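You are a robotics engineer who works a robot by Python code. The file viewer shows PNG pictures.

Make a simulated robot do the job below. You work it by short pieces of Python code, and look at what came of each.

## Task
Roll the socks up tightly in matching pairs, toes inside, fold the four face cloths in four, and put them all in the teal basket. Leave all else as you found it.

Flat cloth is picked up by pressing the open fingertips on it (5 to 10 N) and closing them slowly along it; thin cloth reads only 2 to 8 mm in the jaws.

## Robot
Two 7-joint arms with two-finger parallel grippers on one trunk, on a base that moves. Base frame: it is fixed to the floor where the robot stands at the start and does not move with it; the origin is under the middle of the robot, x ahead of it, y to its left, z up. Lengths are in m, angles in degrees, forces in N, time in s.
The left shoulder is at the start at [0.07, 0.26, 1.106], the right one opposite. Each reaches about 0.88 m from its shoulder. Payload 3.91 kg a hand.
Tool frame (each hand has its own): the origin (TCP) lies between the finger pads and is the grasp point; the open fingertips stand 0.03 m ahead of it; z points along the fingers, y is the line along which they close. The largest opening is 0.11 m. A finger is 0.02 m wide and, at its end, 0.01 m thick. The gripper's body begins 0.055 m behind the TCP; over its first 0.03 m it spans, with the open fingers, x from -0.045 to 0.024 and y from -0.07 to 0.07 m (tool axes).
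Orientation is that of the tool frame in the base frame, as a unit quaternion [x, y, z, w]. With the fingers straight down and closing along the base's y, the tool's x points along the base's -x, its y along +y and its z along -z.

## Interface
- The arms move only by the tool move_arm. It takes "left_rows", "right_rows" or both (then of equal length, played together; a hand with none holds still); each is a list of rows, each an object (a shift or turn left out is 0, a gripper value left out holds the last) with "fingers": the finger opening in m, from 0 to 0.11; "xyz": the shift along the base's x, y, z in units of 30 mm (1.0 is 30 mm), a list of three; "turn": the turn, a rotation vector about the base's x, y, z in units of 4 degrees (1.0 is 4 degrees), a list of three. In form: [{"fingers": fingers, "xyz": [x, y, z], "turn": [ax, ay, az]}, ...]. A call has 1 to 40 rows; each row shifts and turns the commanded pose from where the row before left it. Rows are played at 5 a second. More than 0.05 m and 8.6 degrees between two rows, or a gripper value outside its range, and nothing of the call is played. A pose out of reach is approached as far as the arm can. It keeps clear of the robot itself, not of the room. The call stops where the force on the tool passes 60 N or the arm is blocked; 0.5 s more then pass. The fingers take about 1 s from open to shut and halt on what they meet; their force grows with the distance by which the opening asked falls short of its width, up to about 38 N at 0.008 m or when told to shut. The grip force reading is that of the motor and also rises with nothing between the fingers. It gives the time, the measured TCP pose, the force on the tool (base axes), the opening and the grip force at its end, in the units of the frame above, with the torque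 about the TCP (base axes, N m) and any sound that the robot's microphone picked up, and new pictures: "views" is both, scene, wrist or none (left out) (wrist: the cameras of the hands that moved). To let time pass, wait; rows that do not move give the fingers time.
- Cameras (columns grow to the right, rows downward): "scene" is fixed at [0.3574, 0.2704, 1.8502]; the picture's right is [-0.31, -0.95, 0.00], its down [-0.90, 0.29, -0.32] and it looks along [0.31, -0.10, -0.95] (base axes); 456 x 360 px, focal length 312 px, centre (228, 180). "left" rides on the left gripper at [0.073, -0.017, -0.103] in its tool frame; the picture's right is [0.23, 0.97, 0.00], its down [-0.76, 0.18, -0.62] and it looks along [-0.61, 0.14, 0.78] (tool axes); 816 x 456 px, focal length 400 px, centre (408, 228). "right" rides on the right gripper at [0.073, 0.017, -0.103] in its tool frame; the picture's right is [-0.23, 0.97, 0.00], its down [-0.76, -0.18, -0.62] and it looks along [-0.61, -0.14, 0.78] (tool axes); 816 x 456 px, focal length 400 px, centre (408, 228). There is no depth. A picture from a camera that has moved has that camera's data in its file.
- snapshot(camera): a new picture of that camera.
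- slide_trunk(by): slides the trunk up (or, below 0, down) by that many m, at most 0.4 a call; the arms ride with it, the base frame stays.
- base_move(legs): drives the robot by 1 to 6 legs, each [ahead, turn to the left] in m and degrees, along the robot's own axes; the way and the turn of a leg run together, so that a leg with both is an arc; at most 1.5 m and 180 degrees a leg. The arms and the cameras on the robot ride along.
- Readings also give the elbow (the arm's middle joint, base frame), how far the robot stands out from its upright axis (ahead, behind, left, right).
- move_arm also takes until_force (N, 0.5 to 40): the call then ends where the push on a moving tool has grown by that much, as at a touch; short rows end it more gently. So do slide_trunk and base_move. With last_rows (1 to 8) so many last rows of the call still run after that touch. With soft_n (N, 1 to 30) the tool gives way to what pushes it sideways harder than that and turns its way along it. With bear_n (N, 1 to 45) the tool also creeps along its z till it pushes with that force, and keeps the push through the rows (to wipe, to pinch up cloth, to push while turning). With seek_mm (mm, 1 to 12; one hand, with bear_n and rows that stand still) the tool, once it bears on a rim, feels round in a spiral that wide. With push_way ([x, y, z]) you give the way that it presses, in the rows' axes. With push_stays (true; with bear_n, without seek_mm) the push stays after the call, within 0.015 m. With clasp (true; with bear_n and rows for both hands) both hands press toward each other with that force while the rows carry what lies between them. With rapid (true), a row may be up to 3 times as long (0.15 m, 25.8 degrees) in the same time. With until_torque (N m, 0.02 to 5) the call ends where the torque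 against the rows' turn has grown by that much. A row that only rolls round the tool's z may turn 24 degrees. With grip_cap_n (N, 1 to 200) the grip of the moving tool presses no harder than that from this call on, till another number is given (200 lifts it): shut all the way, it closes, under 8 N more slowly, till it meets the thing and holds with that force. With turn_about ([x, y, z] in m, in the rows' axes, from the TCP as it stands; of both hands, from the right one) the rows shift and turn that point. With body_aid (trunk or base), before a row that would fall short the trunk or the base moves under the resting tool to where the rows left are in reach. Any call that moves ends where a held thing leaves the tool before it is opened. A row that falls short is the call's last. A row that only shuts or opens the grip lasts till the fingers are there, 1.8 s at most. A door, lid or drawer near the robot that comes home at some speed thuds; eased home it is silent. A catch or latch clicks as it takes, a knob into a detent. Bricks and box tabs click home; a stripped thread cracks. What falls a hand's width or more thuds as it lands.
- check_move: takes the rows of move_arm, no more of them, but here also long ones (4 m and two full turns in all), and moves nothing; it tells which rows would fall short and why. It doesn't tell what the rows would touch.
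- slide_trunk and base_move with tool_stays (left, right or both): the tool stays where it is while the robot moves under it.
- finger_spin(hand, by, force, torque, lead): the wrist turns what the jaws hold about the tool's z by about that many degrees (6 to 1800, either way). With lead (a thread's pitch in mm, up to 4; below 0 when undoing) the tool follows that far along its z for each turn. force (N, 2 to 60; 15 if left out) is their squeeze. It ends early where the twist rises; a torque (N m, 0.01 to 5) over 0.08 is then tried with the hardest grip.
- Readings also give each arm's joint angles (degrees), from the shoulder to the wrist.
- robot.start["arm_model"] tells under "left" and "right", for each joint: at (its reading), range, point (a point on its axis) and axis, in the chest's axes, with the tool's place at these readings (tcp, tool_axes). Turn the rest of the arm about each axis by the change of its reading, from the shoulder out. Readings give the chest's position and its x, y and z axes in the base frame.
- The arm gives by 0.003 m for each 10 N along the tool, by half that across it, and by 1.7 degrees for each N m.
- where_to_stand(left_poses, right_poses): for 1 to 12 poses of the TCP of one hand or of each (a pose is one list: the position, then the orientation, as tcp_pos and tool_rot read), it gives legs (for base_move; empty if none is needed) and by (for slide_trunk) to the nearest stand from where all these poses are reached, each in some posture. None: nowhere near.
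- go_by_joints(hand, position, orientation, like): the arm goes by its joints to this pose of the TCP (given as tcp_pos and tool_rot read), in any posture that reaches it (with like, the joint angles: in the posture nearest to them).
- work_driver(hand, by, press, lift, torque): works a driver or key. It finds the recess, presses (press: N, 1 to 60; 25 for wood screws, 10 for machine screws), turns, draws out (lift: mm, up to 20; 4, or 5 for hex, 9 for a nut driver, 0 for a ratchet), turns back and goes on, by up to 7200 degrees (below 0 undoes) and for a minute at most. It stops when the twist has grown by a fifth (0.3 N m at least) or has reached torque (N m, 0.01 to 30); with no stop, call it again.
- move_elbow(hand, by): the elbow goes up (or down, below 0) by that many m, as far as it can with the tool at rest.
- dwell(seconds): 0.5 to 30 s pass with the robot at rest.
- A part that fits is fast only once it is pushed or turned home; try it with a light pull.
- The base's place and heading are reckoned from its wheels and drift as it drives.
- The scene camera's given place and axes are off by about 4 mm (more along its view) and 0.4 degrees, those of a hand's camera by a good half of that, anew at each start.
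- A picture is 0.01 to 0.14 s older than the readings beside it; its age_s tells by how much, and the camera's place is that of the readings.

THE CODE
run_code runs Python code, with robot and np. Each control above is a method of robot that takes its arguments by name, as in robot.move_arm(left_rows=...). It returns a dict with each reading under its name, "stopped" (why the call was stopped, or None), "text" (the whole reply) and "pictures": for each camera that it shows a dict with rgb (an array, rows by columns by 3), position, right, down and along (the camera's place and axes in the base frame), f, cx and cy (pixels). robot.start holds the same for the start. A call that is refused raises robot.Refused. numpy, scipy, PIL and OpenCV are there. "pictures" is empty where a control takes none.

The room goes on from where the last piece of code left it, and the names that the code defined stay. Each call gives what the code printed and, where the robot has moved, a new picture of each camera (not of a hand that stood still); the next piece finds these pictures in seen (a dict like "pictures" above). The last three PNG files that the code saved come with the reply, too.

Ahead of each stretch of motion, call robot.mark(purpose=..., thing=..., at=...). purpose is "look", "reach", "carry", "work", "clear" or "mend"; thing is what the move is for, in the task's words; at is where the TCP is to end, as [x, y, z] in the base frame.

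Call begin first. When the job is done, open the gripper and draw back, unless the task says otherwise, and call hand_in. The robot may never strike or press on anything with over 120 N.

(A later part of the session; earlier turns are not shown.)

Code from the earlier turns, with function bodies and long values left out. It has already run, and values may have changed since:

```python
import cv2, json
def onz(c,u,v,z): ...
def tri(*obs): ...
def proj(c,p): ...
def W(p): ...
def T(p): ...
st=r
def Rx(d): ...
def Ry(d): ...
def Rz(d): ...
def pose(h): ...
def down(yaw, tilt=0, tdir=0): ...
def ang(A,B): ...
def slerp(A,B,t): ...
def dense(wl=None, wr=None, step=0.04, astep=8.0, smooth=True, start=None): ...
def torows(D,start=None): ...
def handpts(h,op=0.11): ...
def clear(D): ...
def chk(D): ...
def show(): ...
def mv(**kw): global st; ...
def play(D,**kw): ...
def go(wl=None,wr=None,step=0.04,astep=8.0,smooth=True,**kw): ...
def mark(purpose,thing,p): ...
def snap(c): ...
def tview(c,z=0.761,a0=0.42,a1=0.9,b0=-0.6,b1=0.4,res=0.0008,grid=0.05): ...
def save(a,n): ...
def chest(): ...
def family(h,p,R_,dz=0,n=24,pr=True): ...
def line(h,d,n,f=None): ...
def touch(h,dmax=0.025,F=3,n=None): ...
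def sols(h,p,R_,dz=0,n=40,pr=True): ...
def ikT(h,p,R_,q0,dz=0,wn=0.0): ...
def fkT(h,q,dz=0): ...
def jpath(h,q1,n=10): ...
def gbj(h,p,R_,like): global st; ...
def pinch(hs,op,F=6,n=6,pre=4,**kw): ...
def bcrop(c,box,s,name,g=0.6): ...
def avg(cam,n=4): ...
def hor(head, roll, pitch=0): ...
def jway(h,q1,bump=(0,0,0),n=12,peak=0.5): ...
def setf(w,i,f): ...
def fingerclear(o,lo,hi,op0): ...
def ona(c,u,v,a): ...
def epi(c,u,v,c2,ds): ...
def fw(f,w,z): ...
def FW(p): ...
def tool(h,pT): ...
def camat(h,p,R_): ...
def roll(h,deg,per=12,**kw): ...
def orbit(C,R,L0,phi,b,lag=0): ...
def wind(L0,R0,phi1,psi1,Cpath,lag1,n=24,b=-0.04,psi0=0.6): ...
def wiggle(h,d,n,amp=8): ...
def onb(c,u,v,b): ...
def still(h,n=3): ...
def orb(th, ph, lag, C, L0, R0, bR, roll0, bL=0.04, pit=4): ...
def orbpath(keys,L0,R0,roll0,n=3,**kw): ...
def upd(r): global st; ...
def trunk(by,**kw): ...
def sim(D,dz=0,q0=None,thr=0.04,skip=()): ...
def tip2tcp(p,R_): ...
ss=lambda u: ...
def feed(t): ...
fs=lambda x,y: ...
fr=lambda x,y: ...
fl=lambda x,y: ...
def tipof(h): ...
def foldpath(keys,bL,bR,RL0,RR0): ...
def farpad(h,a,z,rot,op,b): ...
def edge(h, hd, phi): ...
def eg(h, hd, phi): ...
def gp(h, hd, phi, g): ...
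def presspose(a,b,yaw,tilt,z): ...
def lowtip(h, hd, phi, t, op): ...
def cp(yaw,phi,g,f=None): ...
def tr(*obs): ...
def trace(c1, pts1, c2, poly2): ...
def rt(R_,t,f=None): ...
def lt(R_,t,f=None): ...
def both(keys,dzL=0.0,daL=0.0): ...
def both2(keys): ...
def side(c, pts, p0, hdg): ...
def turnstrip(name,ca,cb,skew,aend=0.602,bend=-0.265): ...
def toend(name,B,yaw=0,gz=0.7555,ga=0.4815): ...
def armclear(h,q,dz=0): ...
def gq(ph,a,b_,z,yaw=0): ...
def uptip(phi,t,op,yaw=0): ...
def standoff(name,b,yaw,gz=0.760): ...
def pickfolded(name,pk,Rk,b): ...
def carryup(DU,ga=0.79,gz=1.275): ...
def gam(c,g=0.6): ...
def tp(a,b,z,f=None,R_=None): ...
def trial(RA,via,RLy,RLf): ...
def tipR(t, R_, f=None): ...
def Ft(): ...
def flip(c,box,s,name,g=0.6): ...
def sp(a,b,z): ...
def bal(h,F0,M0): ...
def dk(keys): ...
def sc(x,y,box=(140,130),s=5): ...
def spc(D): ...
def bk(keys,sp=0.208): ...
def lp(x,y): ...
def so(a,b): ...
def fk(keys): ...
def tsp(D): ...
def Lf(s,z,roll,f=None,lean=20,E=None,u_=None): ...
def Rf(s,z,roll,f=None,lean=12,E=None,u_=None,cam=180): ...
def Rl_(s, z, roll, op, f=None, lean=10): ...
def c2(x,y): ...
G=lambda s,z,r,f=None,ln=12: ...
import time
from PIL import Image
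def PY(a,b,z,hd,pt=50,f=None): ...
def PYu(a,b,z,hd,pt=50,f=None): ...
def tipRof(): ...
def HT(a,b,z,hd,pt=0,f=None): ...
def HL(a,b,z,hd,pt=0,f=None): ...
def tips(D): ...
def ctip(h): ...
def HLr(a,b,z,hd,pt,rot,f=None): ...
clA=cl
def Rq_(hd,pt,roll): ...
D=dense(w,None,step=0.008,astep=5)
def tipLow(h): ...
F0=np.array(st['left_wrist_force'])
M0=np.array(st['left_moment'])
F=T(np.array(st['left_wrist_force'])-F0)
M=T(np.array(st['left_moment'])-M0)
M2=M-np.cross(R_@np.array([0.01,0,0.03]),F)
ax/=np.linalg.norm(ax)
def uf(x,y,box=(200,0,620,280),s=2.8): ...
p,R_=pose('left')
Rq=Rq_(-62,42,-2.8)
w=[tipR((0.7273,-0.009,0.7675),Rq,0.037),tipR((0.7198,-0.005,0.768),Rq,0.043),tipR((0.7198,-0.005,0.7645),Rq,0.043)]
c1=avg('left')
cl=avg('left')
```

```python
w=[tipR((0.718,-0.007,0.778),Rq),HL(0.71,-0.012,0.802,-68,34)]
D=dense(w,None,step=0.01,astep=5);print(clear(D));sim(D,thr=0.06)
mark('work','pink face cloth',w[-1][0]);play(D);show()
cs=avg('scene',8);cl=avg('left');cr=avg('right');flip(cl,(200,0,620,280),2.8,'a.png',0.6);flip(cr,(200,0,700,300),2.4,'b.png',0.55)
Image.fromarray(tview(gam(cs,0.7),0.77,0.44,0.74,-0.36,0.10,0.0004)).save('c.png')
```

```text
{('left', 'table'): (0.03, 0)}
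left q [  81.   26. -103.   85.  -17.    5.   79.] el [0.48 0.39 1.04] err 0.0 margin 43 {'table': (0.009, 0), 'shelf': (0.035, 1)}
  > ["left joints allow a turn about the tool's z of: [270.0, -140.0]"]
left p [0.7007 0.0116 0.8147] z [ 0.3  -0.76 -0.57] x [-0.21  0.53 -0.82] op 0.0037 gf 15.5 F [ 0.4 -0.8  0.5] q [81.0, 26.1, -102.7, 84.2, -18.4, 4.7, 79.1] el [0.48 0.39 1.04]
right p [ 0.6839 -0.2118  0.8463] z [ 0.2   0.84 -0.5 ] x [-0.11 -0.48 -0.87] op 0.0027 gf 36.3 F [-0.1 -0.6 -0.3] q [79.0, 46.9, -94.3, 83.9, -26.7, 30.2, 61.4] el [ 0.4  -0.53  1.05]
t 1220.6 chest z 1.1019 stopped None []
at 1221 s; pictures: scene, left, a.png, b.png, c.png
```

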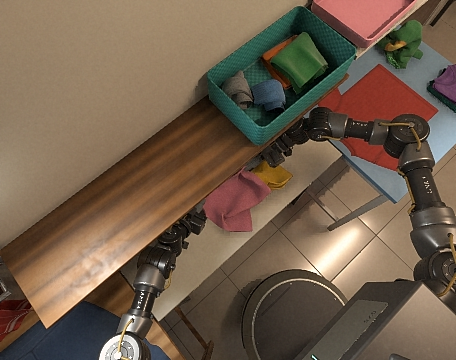

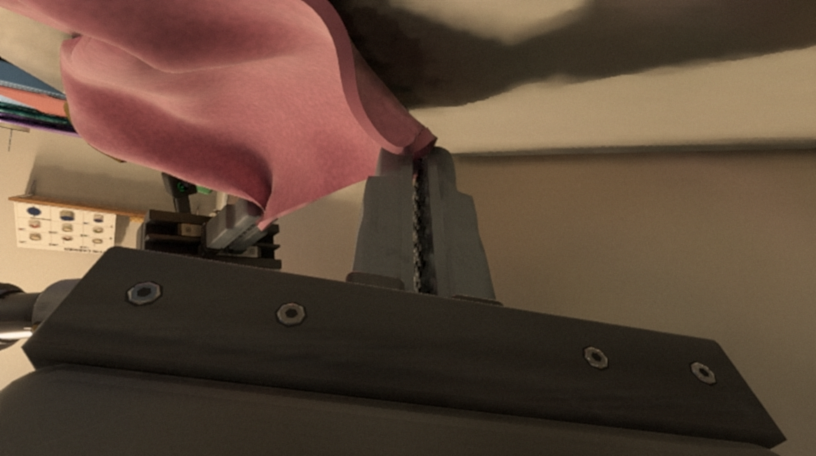

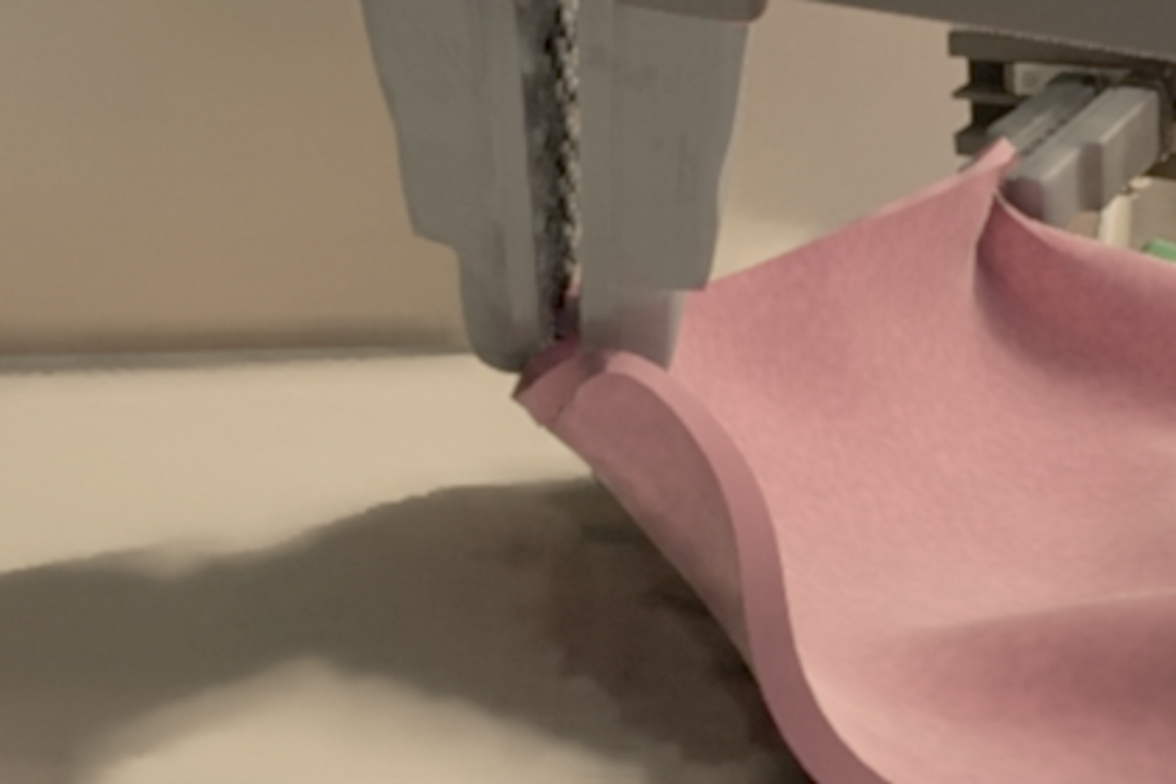

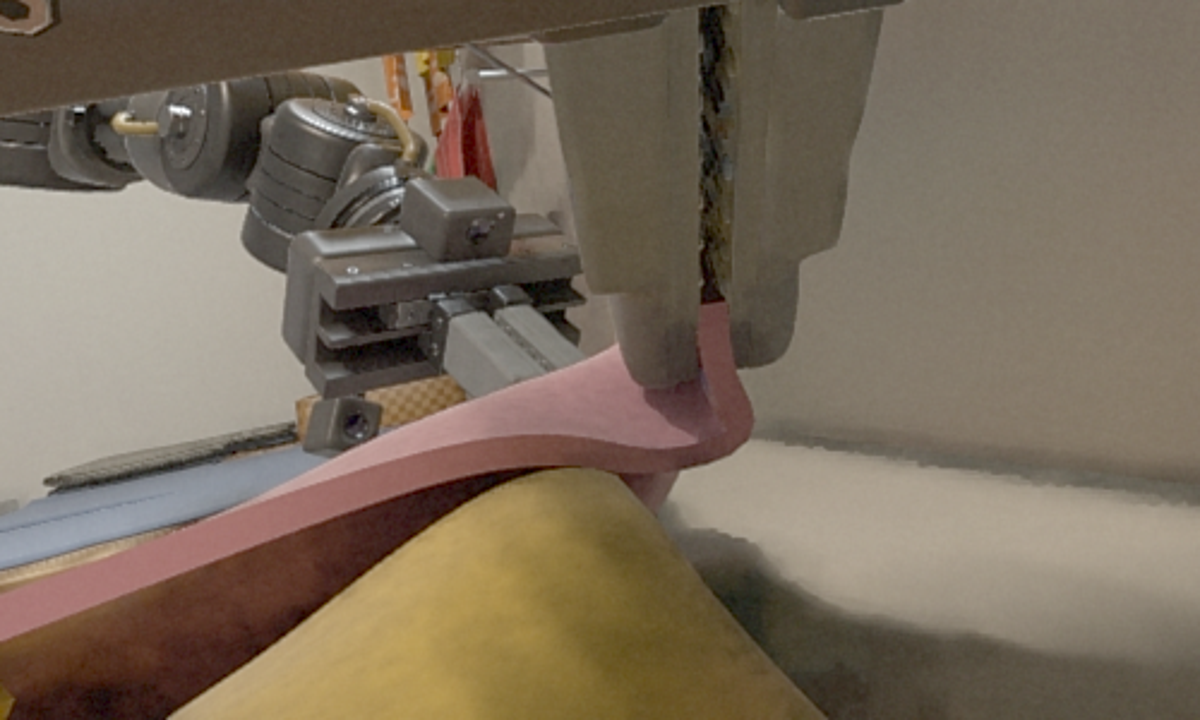

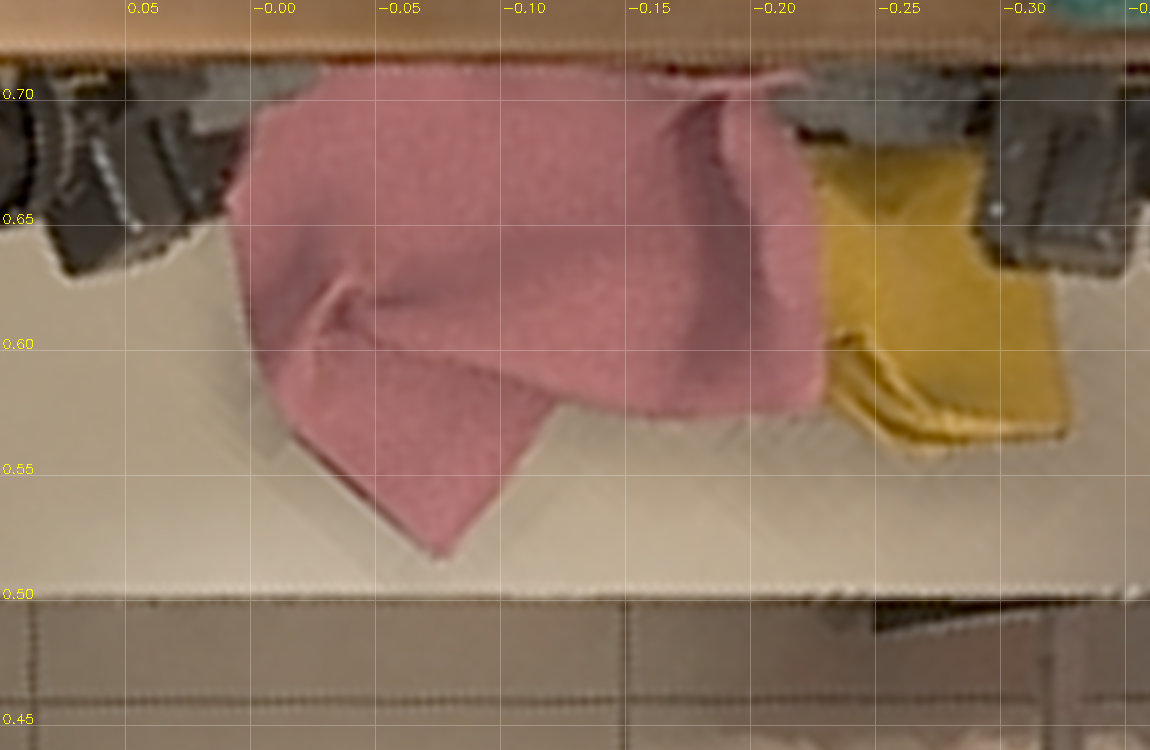

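```python
wl=[HL(0.68,-0.013,0.865,-72,18),HL(0.662,-0.02,0.945,-76,3),HL(0.662,-0.028,1.005,-78,-3)]
wr=[HT(0.655,-0.194,0.877,74,23),HT(0.618,-0.202,0.932,73,19),HT(0.606,-0.204,0.97,73,17)]
D=dense(wl,wr,step=0.018,astep=6);chk(D);sim(D,thr=0.06);tips(D)
```

```text
rows 12 clear {} | every row is in reach
left q [ 76.  36. -88.  97.   5.  17.  78.] el [0.44 0.44 1.02] err 0.0 margin 46 {'table': (0.033, 0), 'shelf': (0.03, 11)}
right q [ 79.  66. -84. 111. -20.  24.  76.] el [ 0.31 -0.6   1.07] err 0.0 margin 33 {'table': (0.055, 0), 'shelf': (0.036, 11), 'bFront': (0.053, 11)}
0.180/0.217/0.085 0.181/0.218/0.090 0.182/0.221/0.097 0.183/0.225/0.106 0.183/0.231/0.116 0.184/0.237/0.127 0.185/0.245/0.139 0.187/0.255/0.152 0.187/0.264/0.164 0.187/0.275/0.175 0.188/0.286/0.186 0.188/0.297/0.198
at 1221 s; pictures: scene
```

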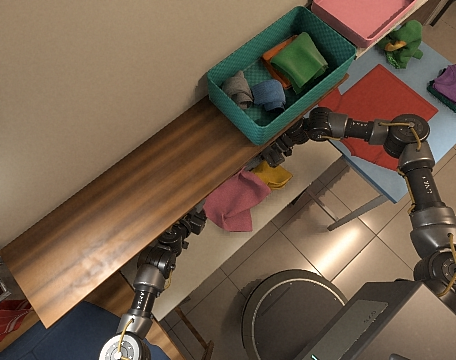

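```python
mark('work','pink face cloth',wl[-1][0]);play(D);show();print(ctip('left'),ctip('right'))
cs=avg('scene',8);cl=avg('left');cr=avg('right');flip(cl,(100,0,720,280),1.8,'a.png',0.6);flip(cr,(200,0,700,300),2.4,'b.png',0.55)
Image.fromarray(tview(gam(cs,0.7),0.77,0.44,0.74,-0.36,0.10,0.0004)).save('c.png')
```

```text
> ["left joints allow a turn about the tool's z of: [270.0, -100.0]", "right joints allow a turn about the tool's z of: [100.0, -250.0]"]
left p [0.6562 0.0018 1.0031] z [ 0.21 -0.98  0.05] x [ 0.01 -0.05 -1.  ] op 0.0037 gf 15.5 F [ 0.5 -1.   0.1] q [75.7, 35.8, -88.7, 97.5, 4.9, 17.2, 78.1] el [0.44 0.45 1.02]
right p [ 0.5981 -0.2317  0.9785] z [ 0.27  0.92 -0.29] x [-0.09 -0.28 -0.96] op 0.0027 gf 36.2 F [ 0.3 -0.5 -1. ] q [79.3, 65.4, -83.4, 111.2, -20.2, 24.6, 75.8] el [ 0.31 -0.6   1.07]
t 1223.5 chest z 1.1022 stopped None []
[ 0.6625 -0.0275  1.0047] [ 0.6063 -0.2042  0.9697]
at 1224 s; pictures: scene, right, left, a.png, b.png, c.png
```

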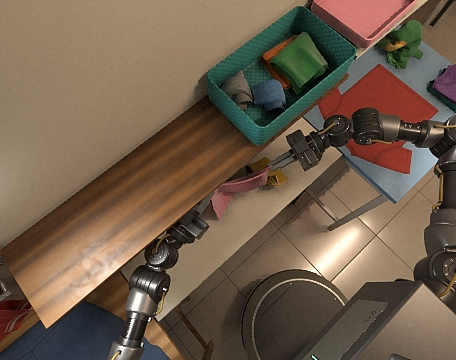

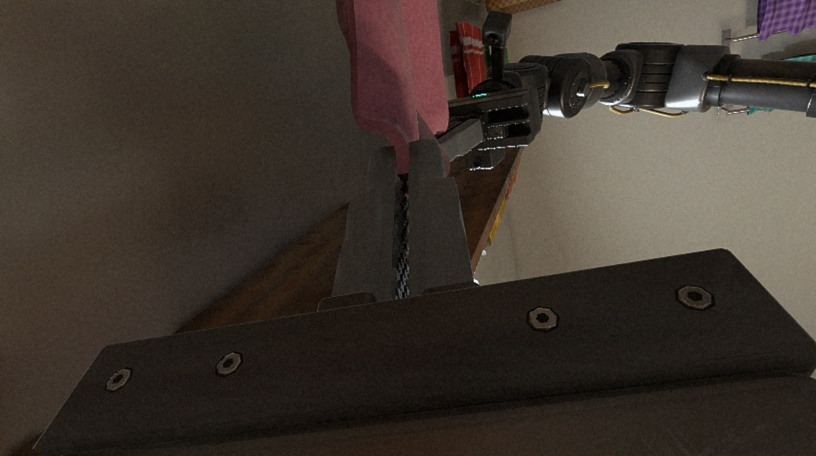

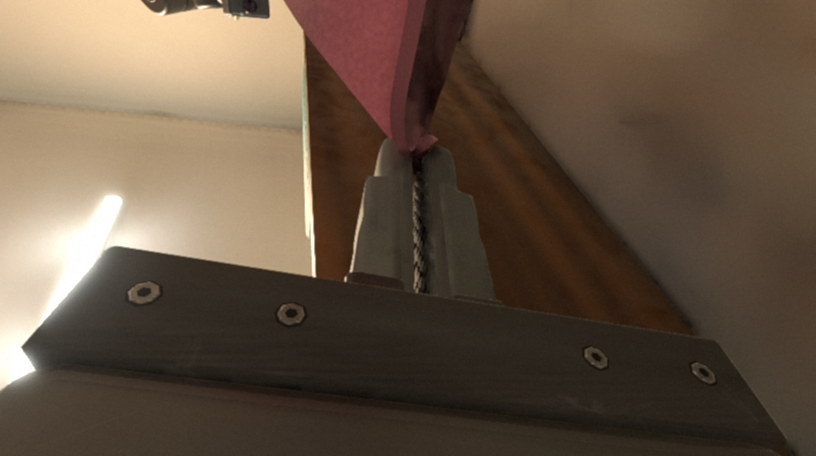

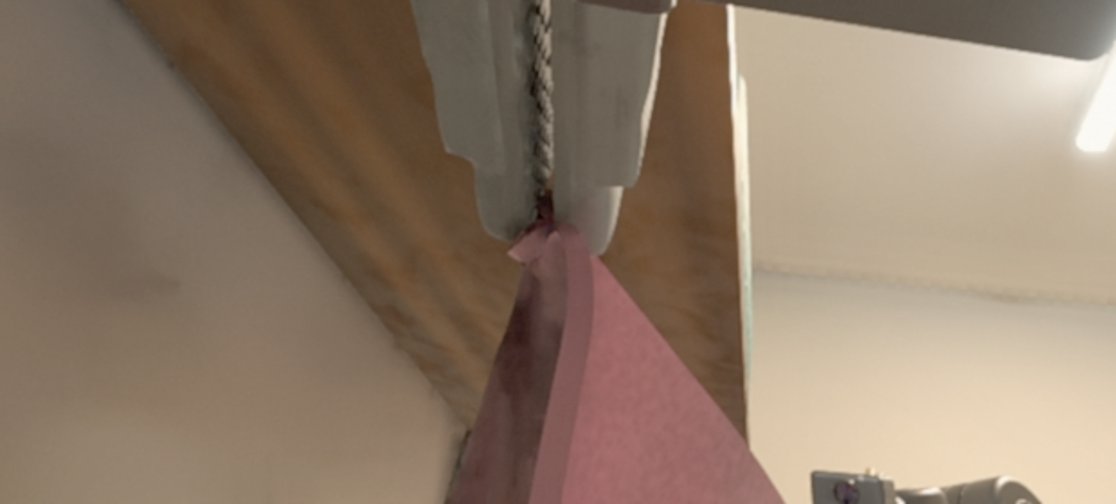

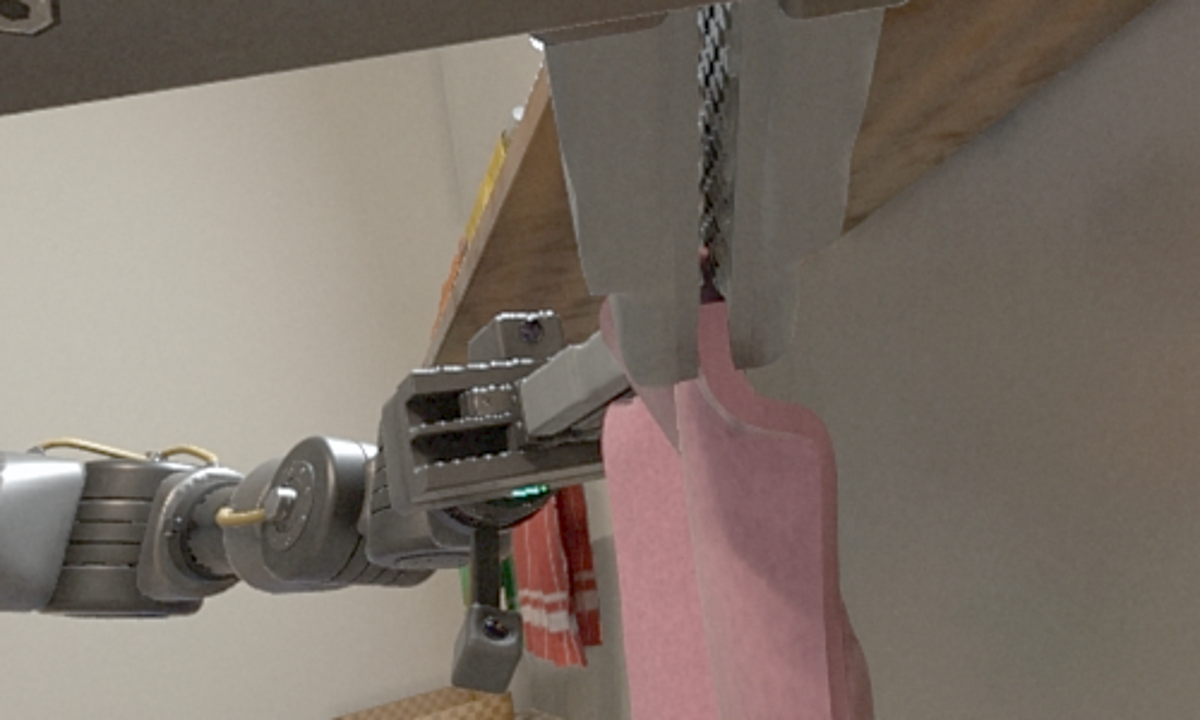

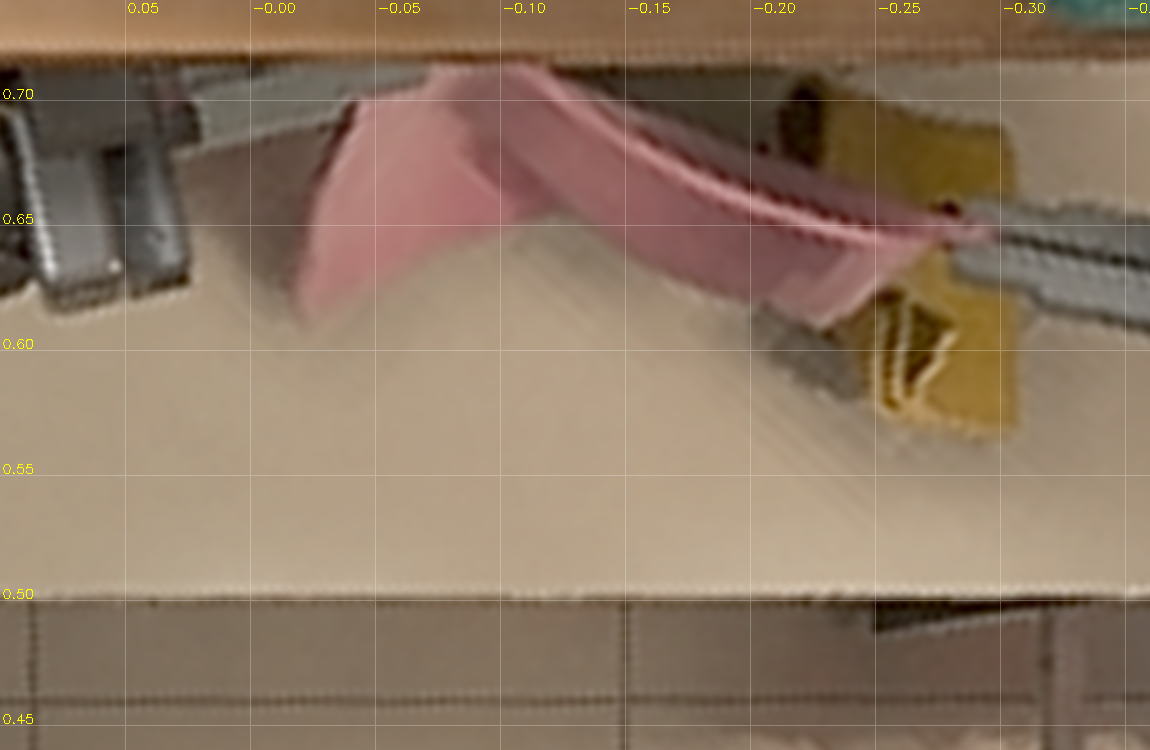

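```python
def chain(keys,mu=0.25,curl=22,drag=1.0,plot=None):
    n=12;l=0.235/n;g=9.81;dt=0.0005
    k0=np.radians(curl)/ (n*0.6)
    x=np.array([[keys[0][0],keys[0][1]-i*l] for i in range(n+1)]);v=np.zeros_like(x)
    B=9.81*0.03**3   # per unit mass-length
    rest=np.array([0 if i<n*0.3 else 1 for i in range(n-1)])*curl
    K=np.array(keys);T0=1.5;Tend=T0+0.2*(len(K)-1)+1.0;f1=K[0].copy();f2=K[0].copy();out=[]
    for it in range(int(Tend/dt)):
        t=it*dt-T0;s=np.clip(t/0.2,0,len(K)-1);i=min(int(s),len(K)-2);tg=K[i]+(K[i+1]-K[i])*(s-i)
        f1+=(tg-f1)*dt/0.07;f2+=(f1-f2)*dt/0.07
        e=x[1:]-x[:-1];L=np.linalg.norm(e,axis=1);th=np.arctan2(e[:,0],-e[:,1]);nrm=np.c_[np.cos(th),np.sin(th)]
        kap=(th[1:]-th[:-1])/l+rest;Mo=B*kap
        F=np.zeros_like(x);q=np.zeros(n);q[:-1]+=Mo;q[1:]-=Mo
        F[1:]+=nrm*(q/l)[:,None];F[:-1]-=nrm*(q/l)[:,None]
        a=F/l+[0,-g]-v*(drag if t>-0.2 else 8)
        v=v+a*dt;xo=x.copy();x=x+v*dt;x[0]=f2
        for _ in range(6):
            for par in(0,1):
                j=np.arange(par,n,2);d=x[j+1]-x[j];c=d*(1-l/np.linalg.norm(d,axis=1))[:,None]*0.5;x[j]+=c;x[j+1]-=c
            x[0]=f2
        pen=np.maximum(0,0.763-x[:,1]);x[:,1]+=pen;dx=x[:,0]-xo[:,0];x[:,0]-=np.sign(dx)*np.minimum(np.abs(dx),mu*pen)
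        v=(x-xo)/dt
        if t>=0 and it%200==0:out.append(x.copy())
    return out
import matplotlib
```

```text
Traceback (most recent call last):
  File "code505", line 25, in <module>
    import matplotlib
ModuleNotFoundError: No module named 'matplotlib'
at 1224 s; pictures: none, as the robot has not moved
```

```python
def drawc(res,name):
    im=np.full((330*((len(res)+2)//3),1350,3),255,np.uint8)
    for k,(lab,o) in enumerate(res):
        ox,oy=(k%3)*450,(k//3)*330
        P=lambda p:(int(ox+(p[0]-0.42)*1100),int(oy+310-(p[1]-0.76)*1100))
        cv2.line(im,P((0.5,0.76)),P((0.82,0.76)),(0,0,0),2)
        for j,x in enumerate(o):
            c=(int(255*j/len(o)),0,int(255-255*j/len(o)));cv2.polylines(im,[np.array([P(p) for p in x])],False,c,1 if j<len(o)-1 else 3)
        cv2.putText(im,lab+' tip %.3f'%o[-1][-1,0],(ox+5,oy+15),0,0.5,(0,0,0),1)
    Image.fromarray(im).save(name)
slow=[(0.662-0.016*i,1.005-0.013*i) for i in range(11)]
fast=[(0.662,1.005),(0.60,0.99),(0.545,0.935),(0.51,0.89),(0.50,0.87)]
sw=[(0.662,1.005),(0.69,1.005),(0.712,1.005),(0.675,1.0),(0.615,0.965),(0.56,0.915),(0.52,0.88),(0.505,0.87)]
t0=time.time();res=[]
for lab,k in (('slow',slow),('fast',fast),('swing',sw)):res.append((lab,chain(k,curl=14)))
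print(time.time()-t0,res[0][1][0][-1]);drawc(res,'a.png')
```

```text
5.502315521240234 [0.6529 0.7714]
at 1224 s; pictures: a.png
```

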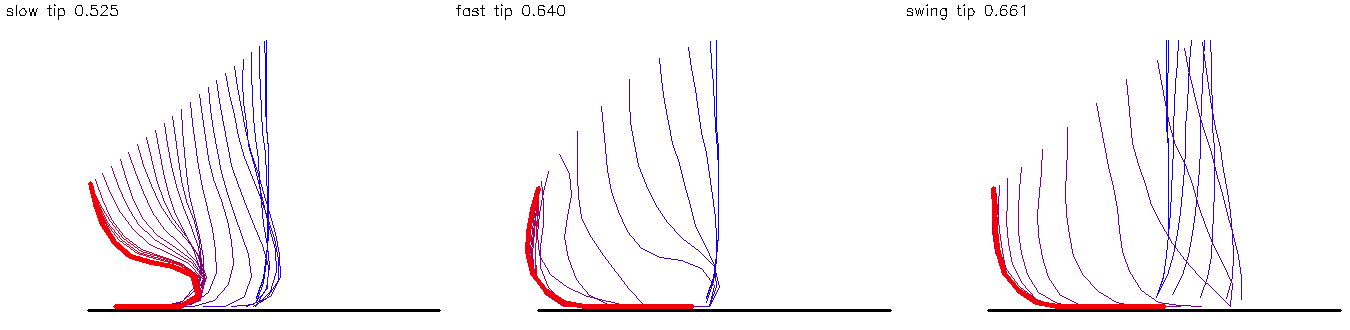

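```python
sw1=[(0.662,1.005),(0.69,1.007),(0.715,1.007),(0.68,1.002),(0.615,0.965),(0.56,0.915),(0.525,0.88),(0.515,0.872)]
sw2=[(0.662,1.005),(0.712,1.008),(0.712,1.008),(0.655,0.99),(0.585,0.935),(0.535,0.89),(0.515,0.872)]
sw3=[(0.662,1.005),(0.715,1.008),(0.685,1.005),(0.615,0.965),(0.555,0.91),(0.52,0.878),(0.515,0.872)]
res=[]
for c,dr in ((25,1.0),(40,1.0),(40,3.0)):
  for lab,k in (('sw1',sw1),('sw2',sw2),('sw3',sw3)):res.append((lab+' c%d d%d'%(c,dr),chain(k,curl=c,drag=dr)))
drawc(res,'a.png')
```

```text
at 1224 s; pictures: a.png
```

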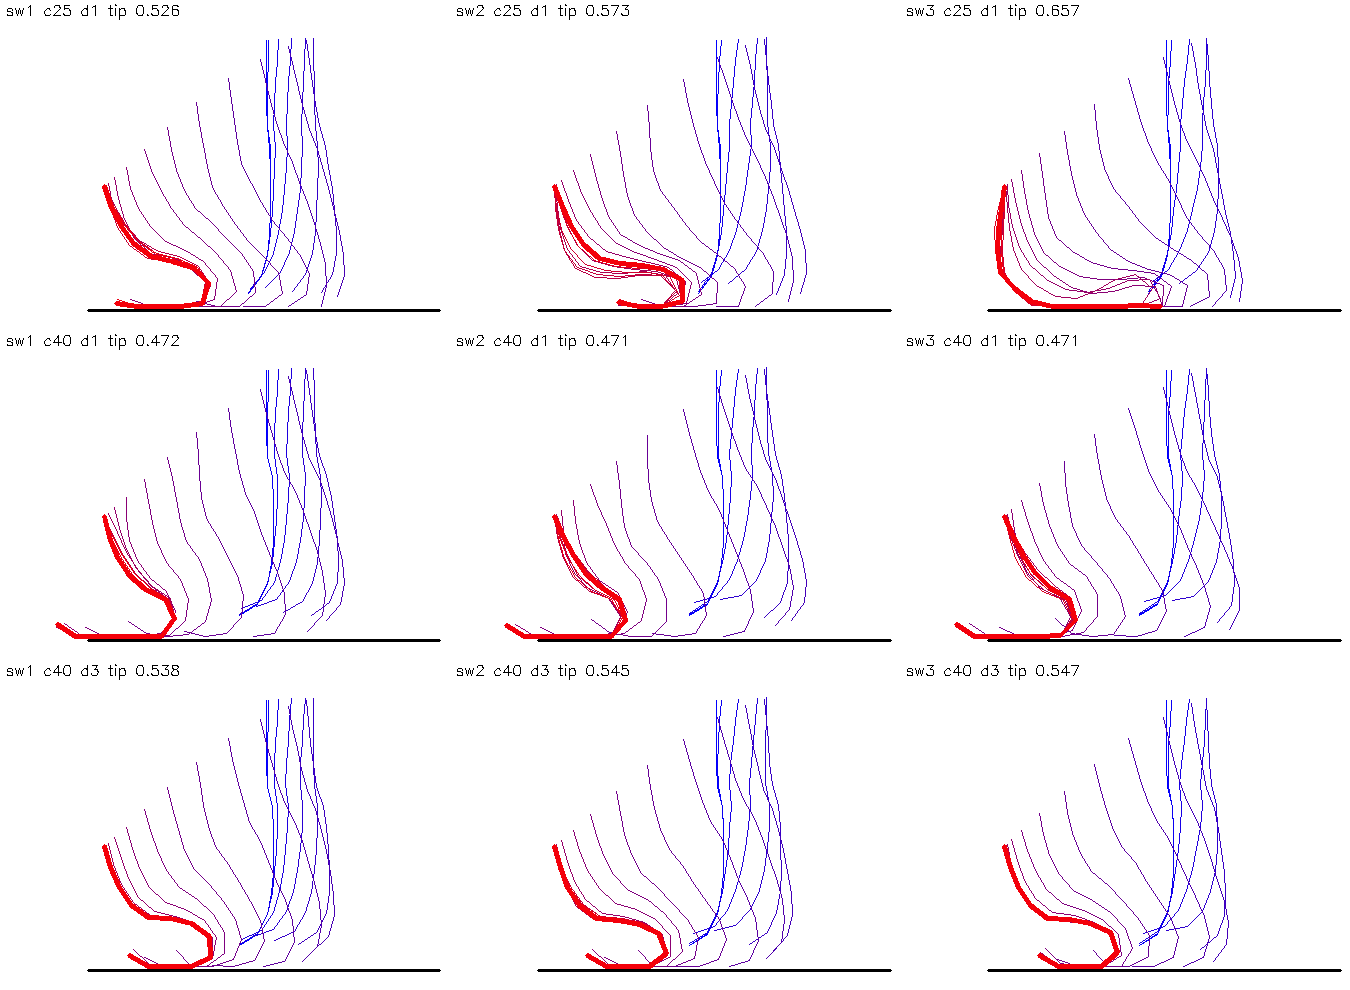

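```python
sA=[(0.662,1.005),(0.73,1.008),(0.66,1.003),(0.555,0.955),(0.515,0.89),(0.515,0.872)]
sB=[(0.662,1.005),(0.73,1.008),(0.715,1.008),(0.60,0.985),(0.525,0.91),(0.515,0.872)]
sC=[(0.662,1.005),(0.70,1.008),(0.735,1.008),(0.64,0.998),(0.535,0.93),(0.515,0.872)]
res=[]
for c,dr in ((14,1.0),(25,1.0),(30,3.0)):
  for lab,k in (('A',sA),('B',sB),('C',sC)):res.append((lab+' c%d d%d'%(c,dr),chain(k,curl=c,drag=dr)))
drawc(res,'a.png')
bcrop(cs,(195,160,295,230),11,'b.png',0.8)
```

```text
at 1224 s; pictures: a.png, b.png
```

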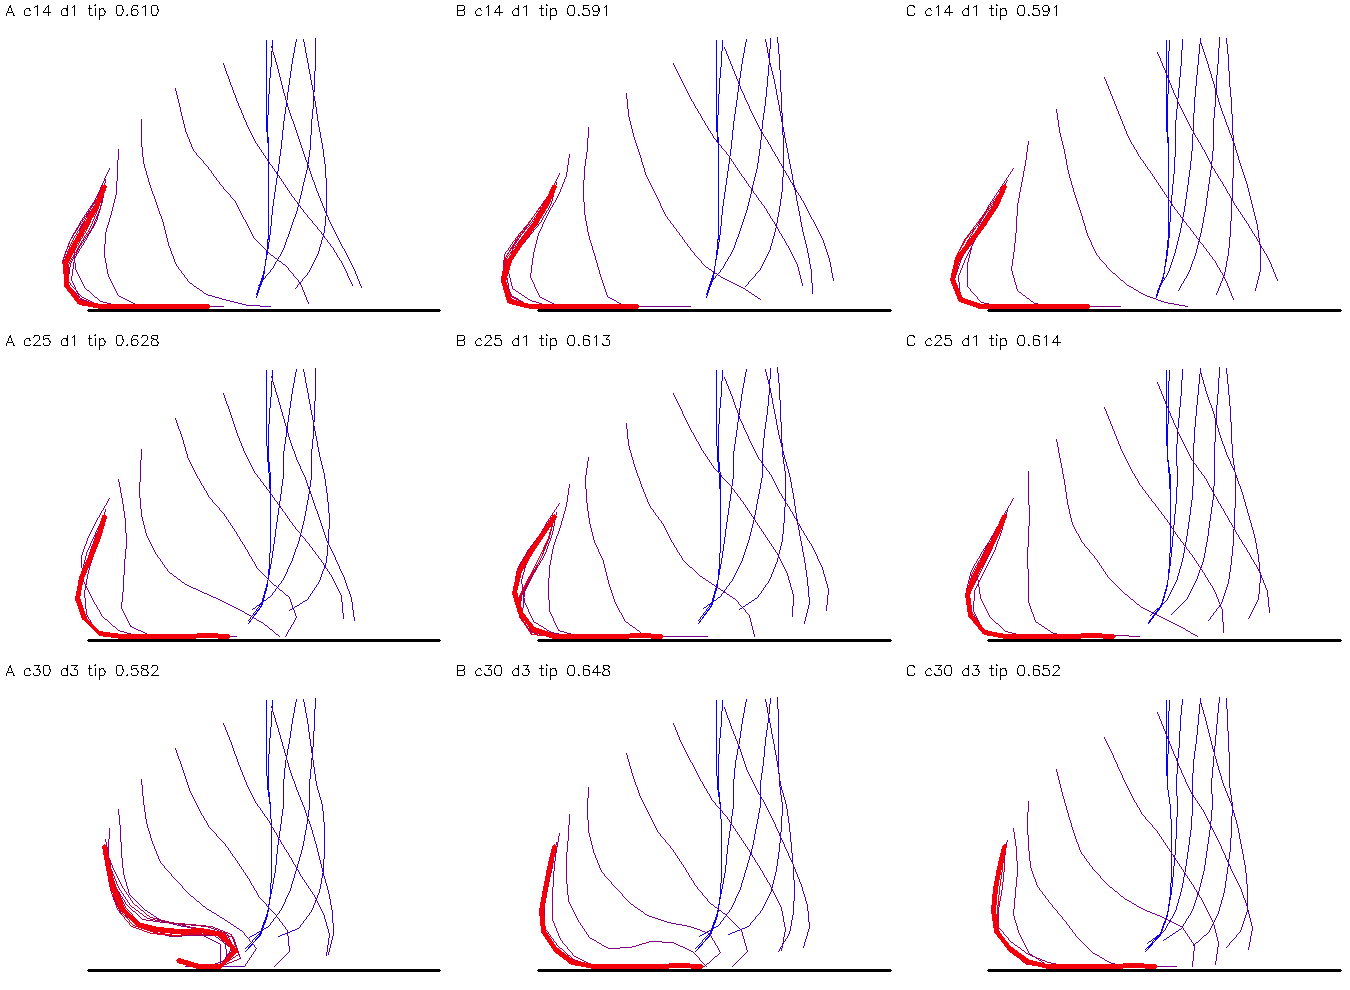

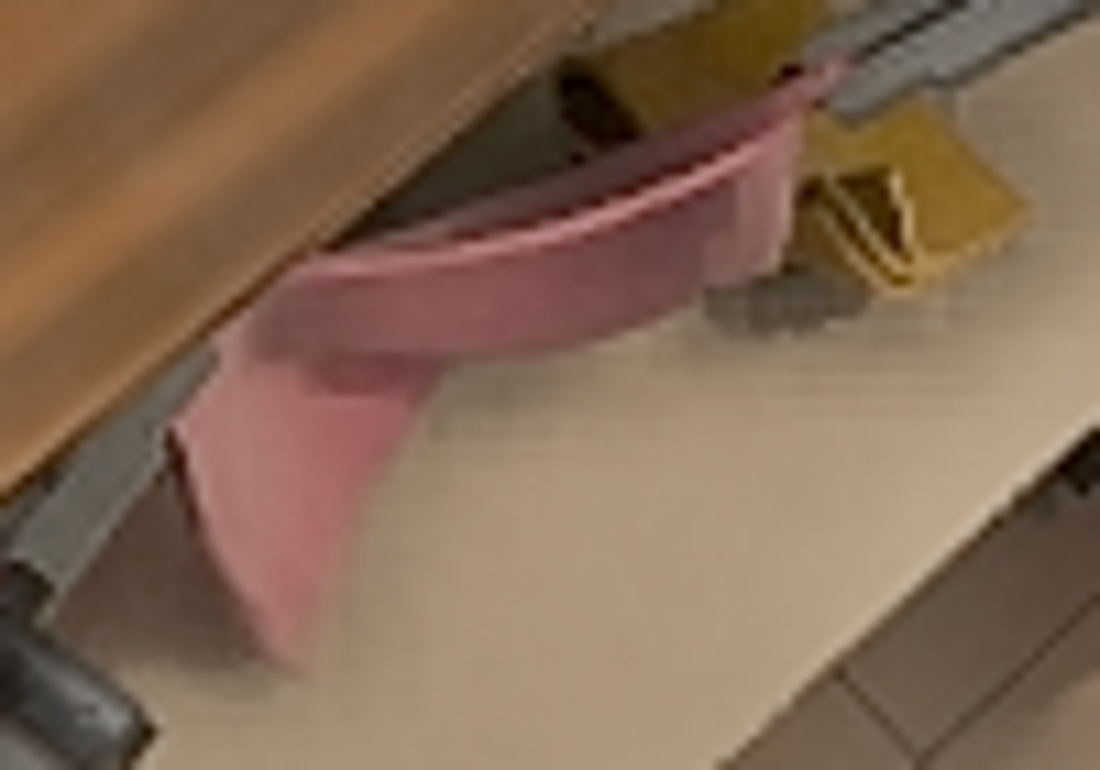

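```python
ims=[]
for i in range(3):
    c=snap('scene');ims.append(tview(gam(c,0.7),0.775,0.52,0.74,-0.34,0.08,0.0006));time.sleep(0.25)
Image.fromarray(np.vstack(ims)).save('a.png')
```

```text
at 1224 s; pictures: a.png
```

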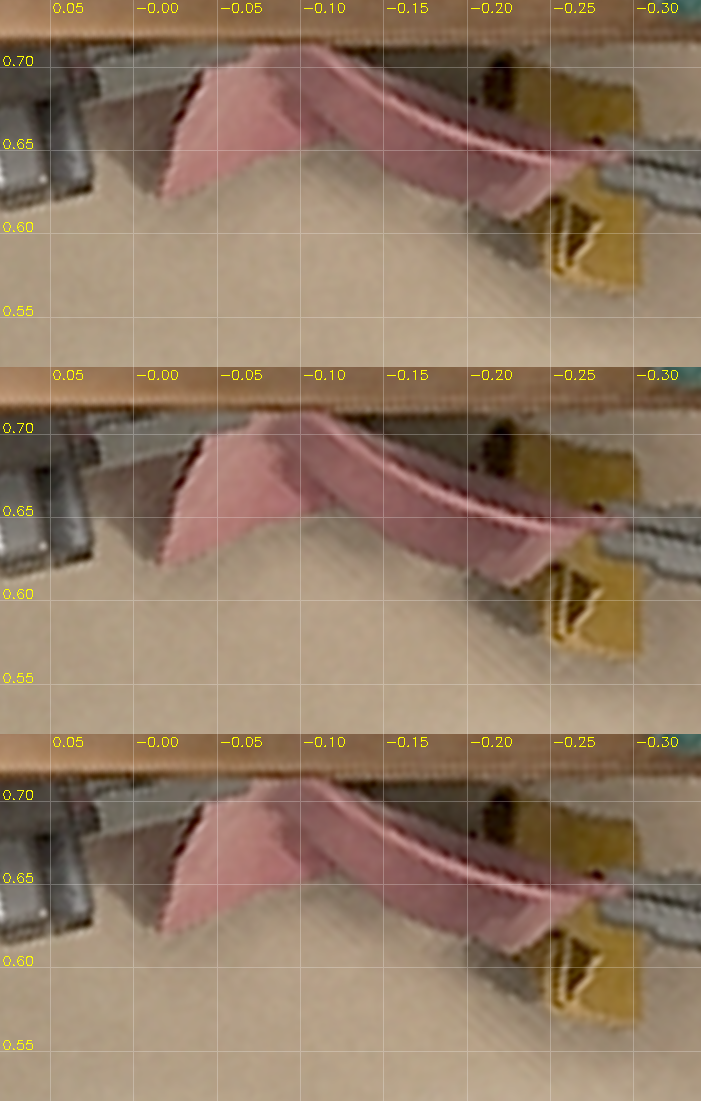

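```python
sD=[(0.662,1.005),(0.70,1.007),(0.725,1.007),(0.655,0.997),(0.575,0.945),(0.545,0.893),(0.54,0.882)]
res=[('D c%d d%d'%(c,dr),chain(sD,curl=c,drag=dr)) for c,dr in ((6,1.0),(14,2.0),(25,1.0))]
drawc(res,'a.png')
KL=[(0.70,-0.033,1.007,-78,-3),(0.725,-0.037,1.007,-78,-3),(0.655,-0.028,0.997,-78,0),(0.575,-0.024,0.945,-80,8),(0.545,-0.022,0.893,-83,18),(0.54,-0.022,0.882,-85,23)]
KR=[(0.625,-0.202,0.971,73,13),(0.638,-0.199,0.971,73,10),(0.60,-0.204,0.962,74,13),(0.555,-0.208,0.925,77,18),(0.538,-0.209,0.888,81,24),(0.535,-0.209,0.88,83,27)]
DS={'left':[list(HL(*k)) for k in KL],'right':[list(HT(*k)) for k in KR]}
tips(DS);print(robot.check_move(**torows(DS))['text'])
Df=dense([HL(*k) for k in KL],[HT(*k) for k in KR],step=0.012,smooth=False);print(clear(Df));sim(Df,thr=0.06)
```

```text
0.188/0.302/0.197 0.187/0.305/0.197 0.188/0.291/0.191 0.186/0.263/0.171 0.187/0.244/0.150 0.187/0.241/0.147 
every row is in reach
{('left', 'shelf'): (0.026, 9), ('right', 'shelf'): (0.03, 3)}
left q [  81.   40. -100.  116.  -13.    3.   75.] el [0.44 0.47 1.05] err 0.0 margin 28 {'shelf': (0.026, 4)}
right q [ 77.  67. -89. 116. -28.  26.  63.] el [ 0.3  -0.61  1.06] err 0.0 margin 27 {'shelf': (0.03, 2), 'bFront': (0.05, 2)}
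at 1224 s; pictures: scene, a.png
```

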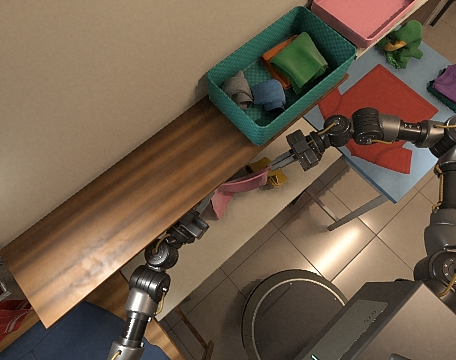

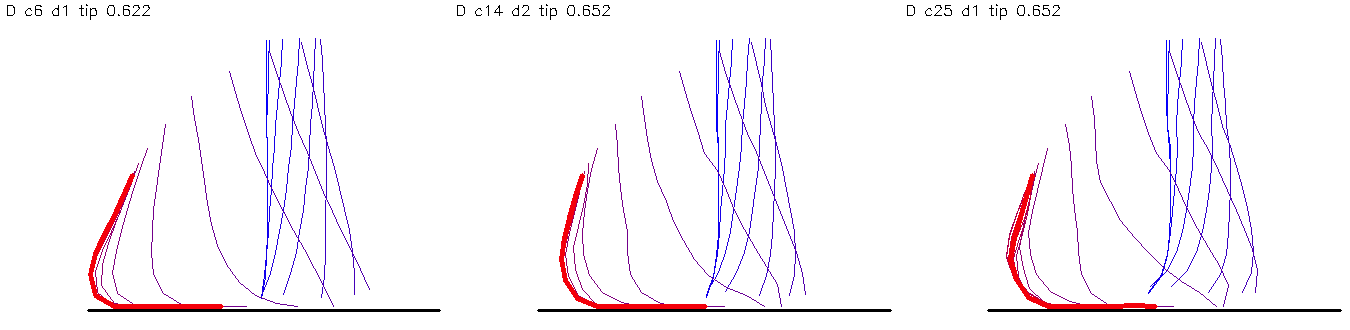

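```python
mark('work','pink face cloth',DS['left'][-1][0]);mv(**torows(DS),rapid=True);show();print(ctip('left'),ctip('right'))
time.sleep(0.6)
cs=avg('scene',8);cl=avg('left');cr=avg('right');flip(cl,(100,0,816,280),1.6,'a.png',0.6);flip(cr,(0,0,700,300),1.7,'b.png',0.55)
Image.fromarray(tview(gam(cs,0.7),0.77,0.44,0.74,-0.36,0.10,0.0004)).save('c.png')
```

```text
> ["left joints allow a turn about the tool's z of: [250.0, -100.0]", "right joints allow a turn about the tool's z of: [110.0, -240.0]"]
left p [0.5369 0.0053 0.8937] z [ 0.08 -0.92 -0.39] x [-0.03  0.38 -0.92] op 0.0037 gf 16.0 F [ 0.2 -1.5 -0.2] q [81.2, 39.6, -100.1, 116.2, -12.8, 3.0, 74.4] el [0.44 0.47 1.05]
right p [ 0.5314 -0.2351  0.8944] z [ 0.12  0.89 -0.45] x [-0.06 -0.45 -0.89] op 0.0027 gf 36.4 F [ 0.1 -0.6 -0.2] q [76.0, 67.2, -88.2, 115.8, -28.1, 25.1, 63.7] el [ 0.3  -0.61  1.06]
t 1226.5 chest z 1.1022 stopped None []
[ 0.5394 -0.0222  0.8821] [ 0.5349 -0.2085  0.8809]
at 1227 s; pictures: scene, right, left, a.png, b.png, c.png
```

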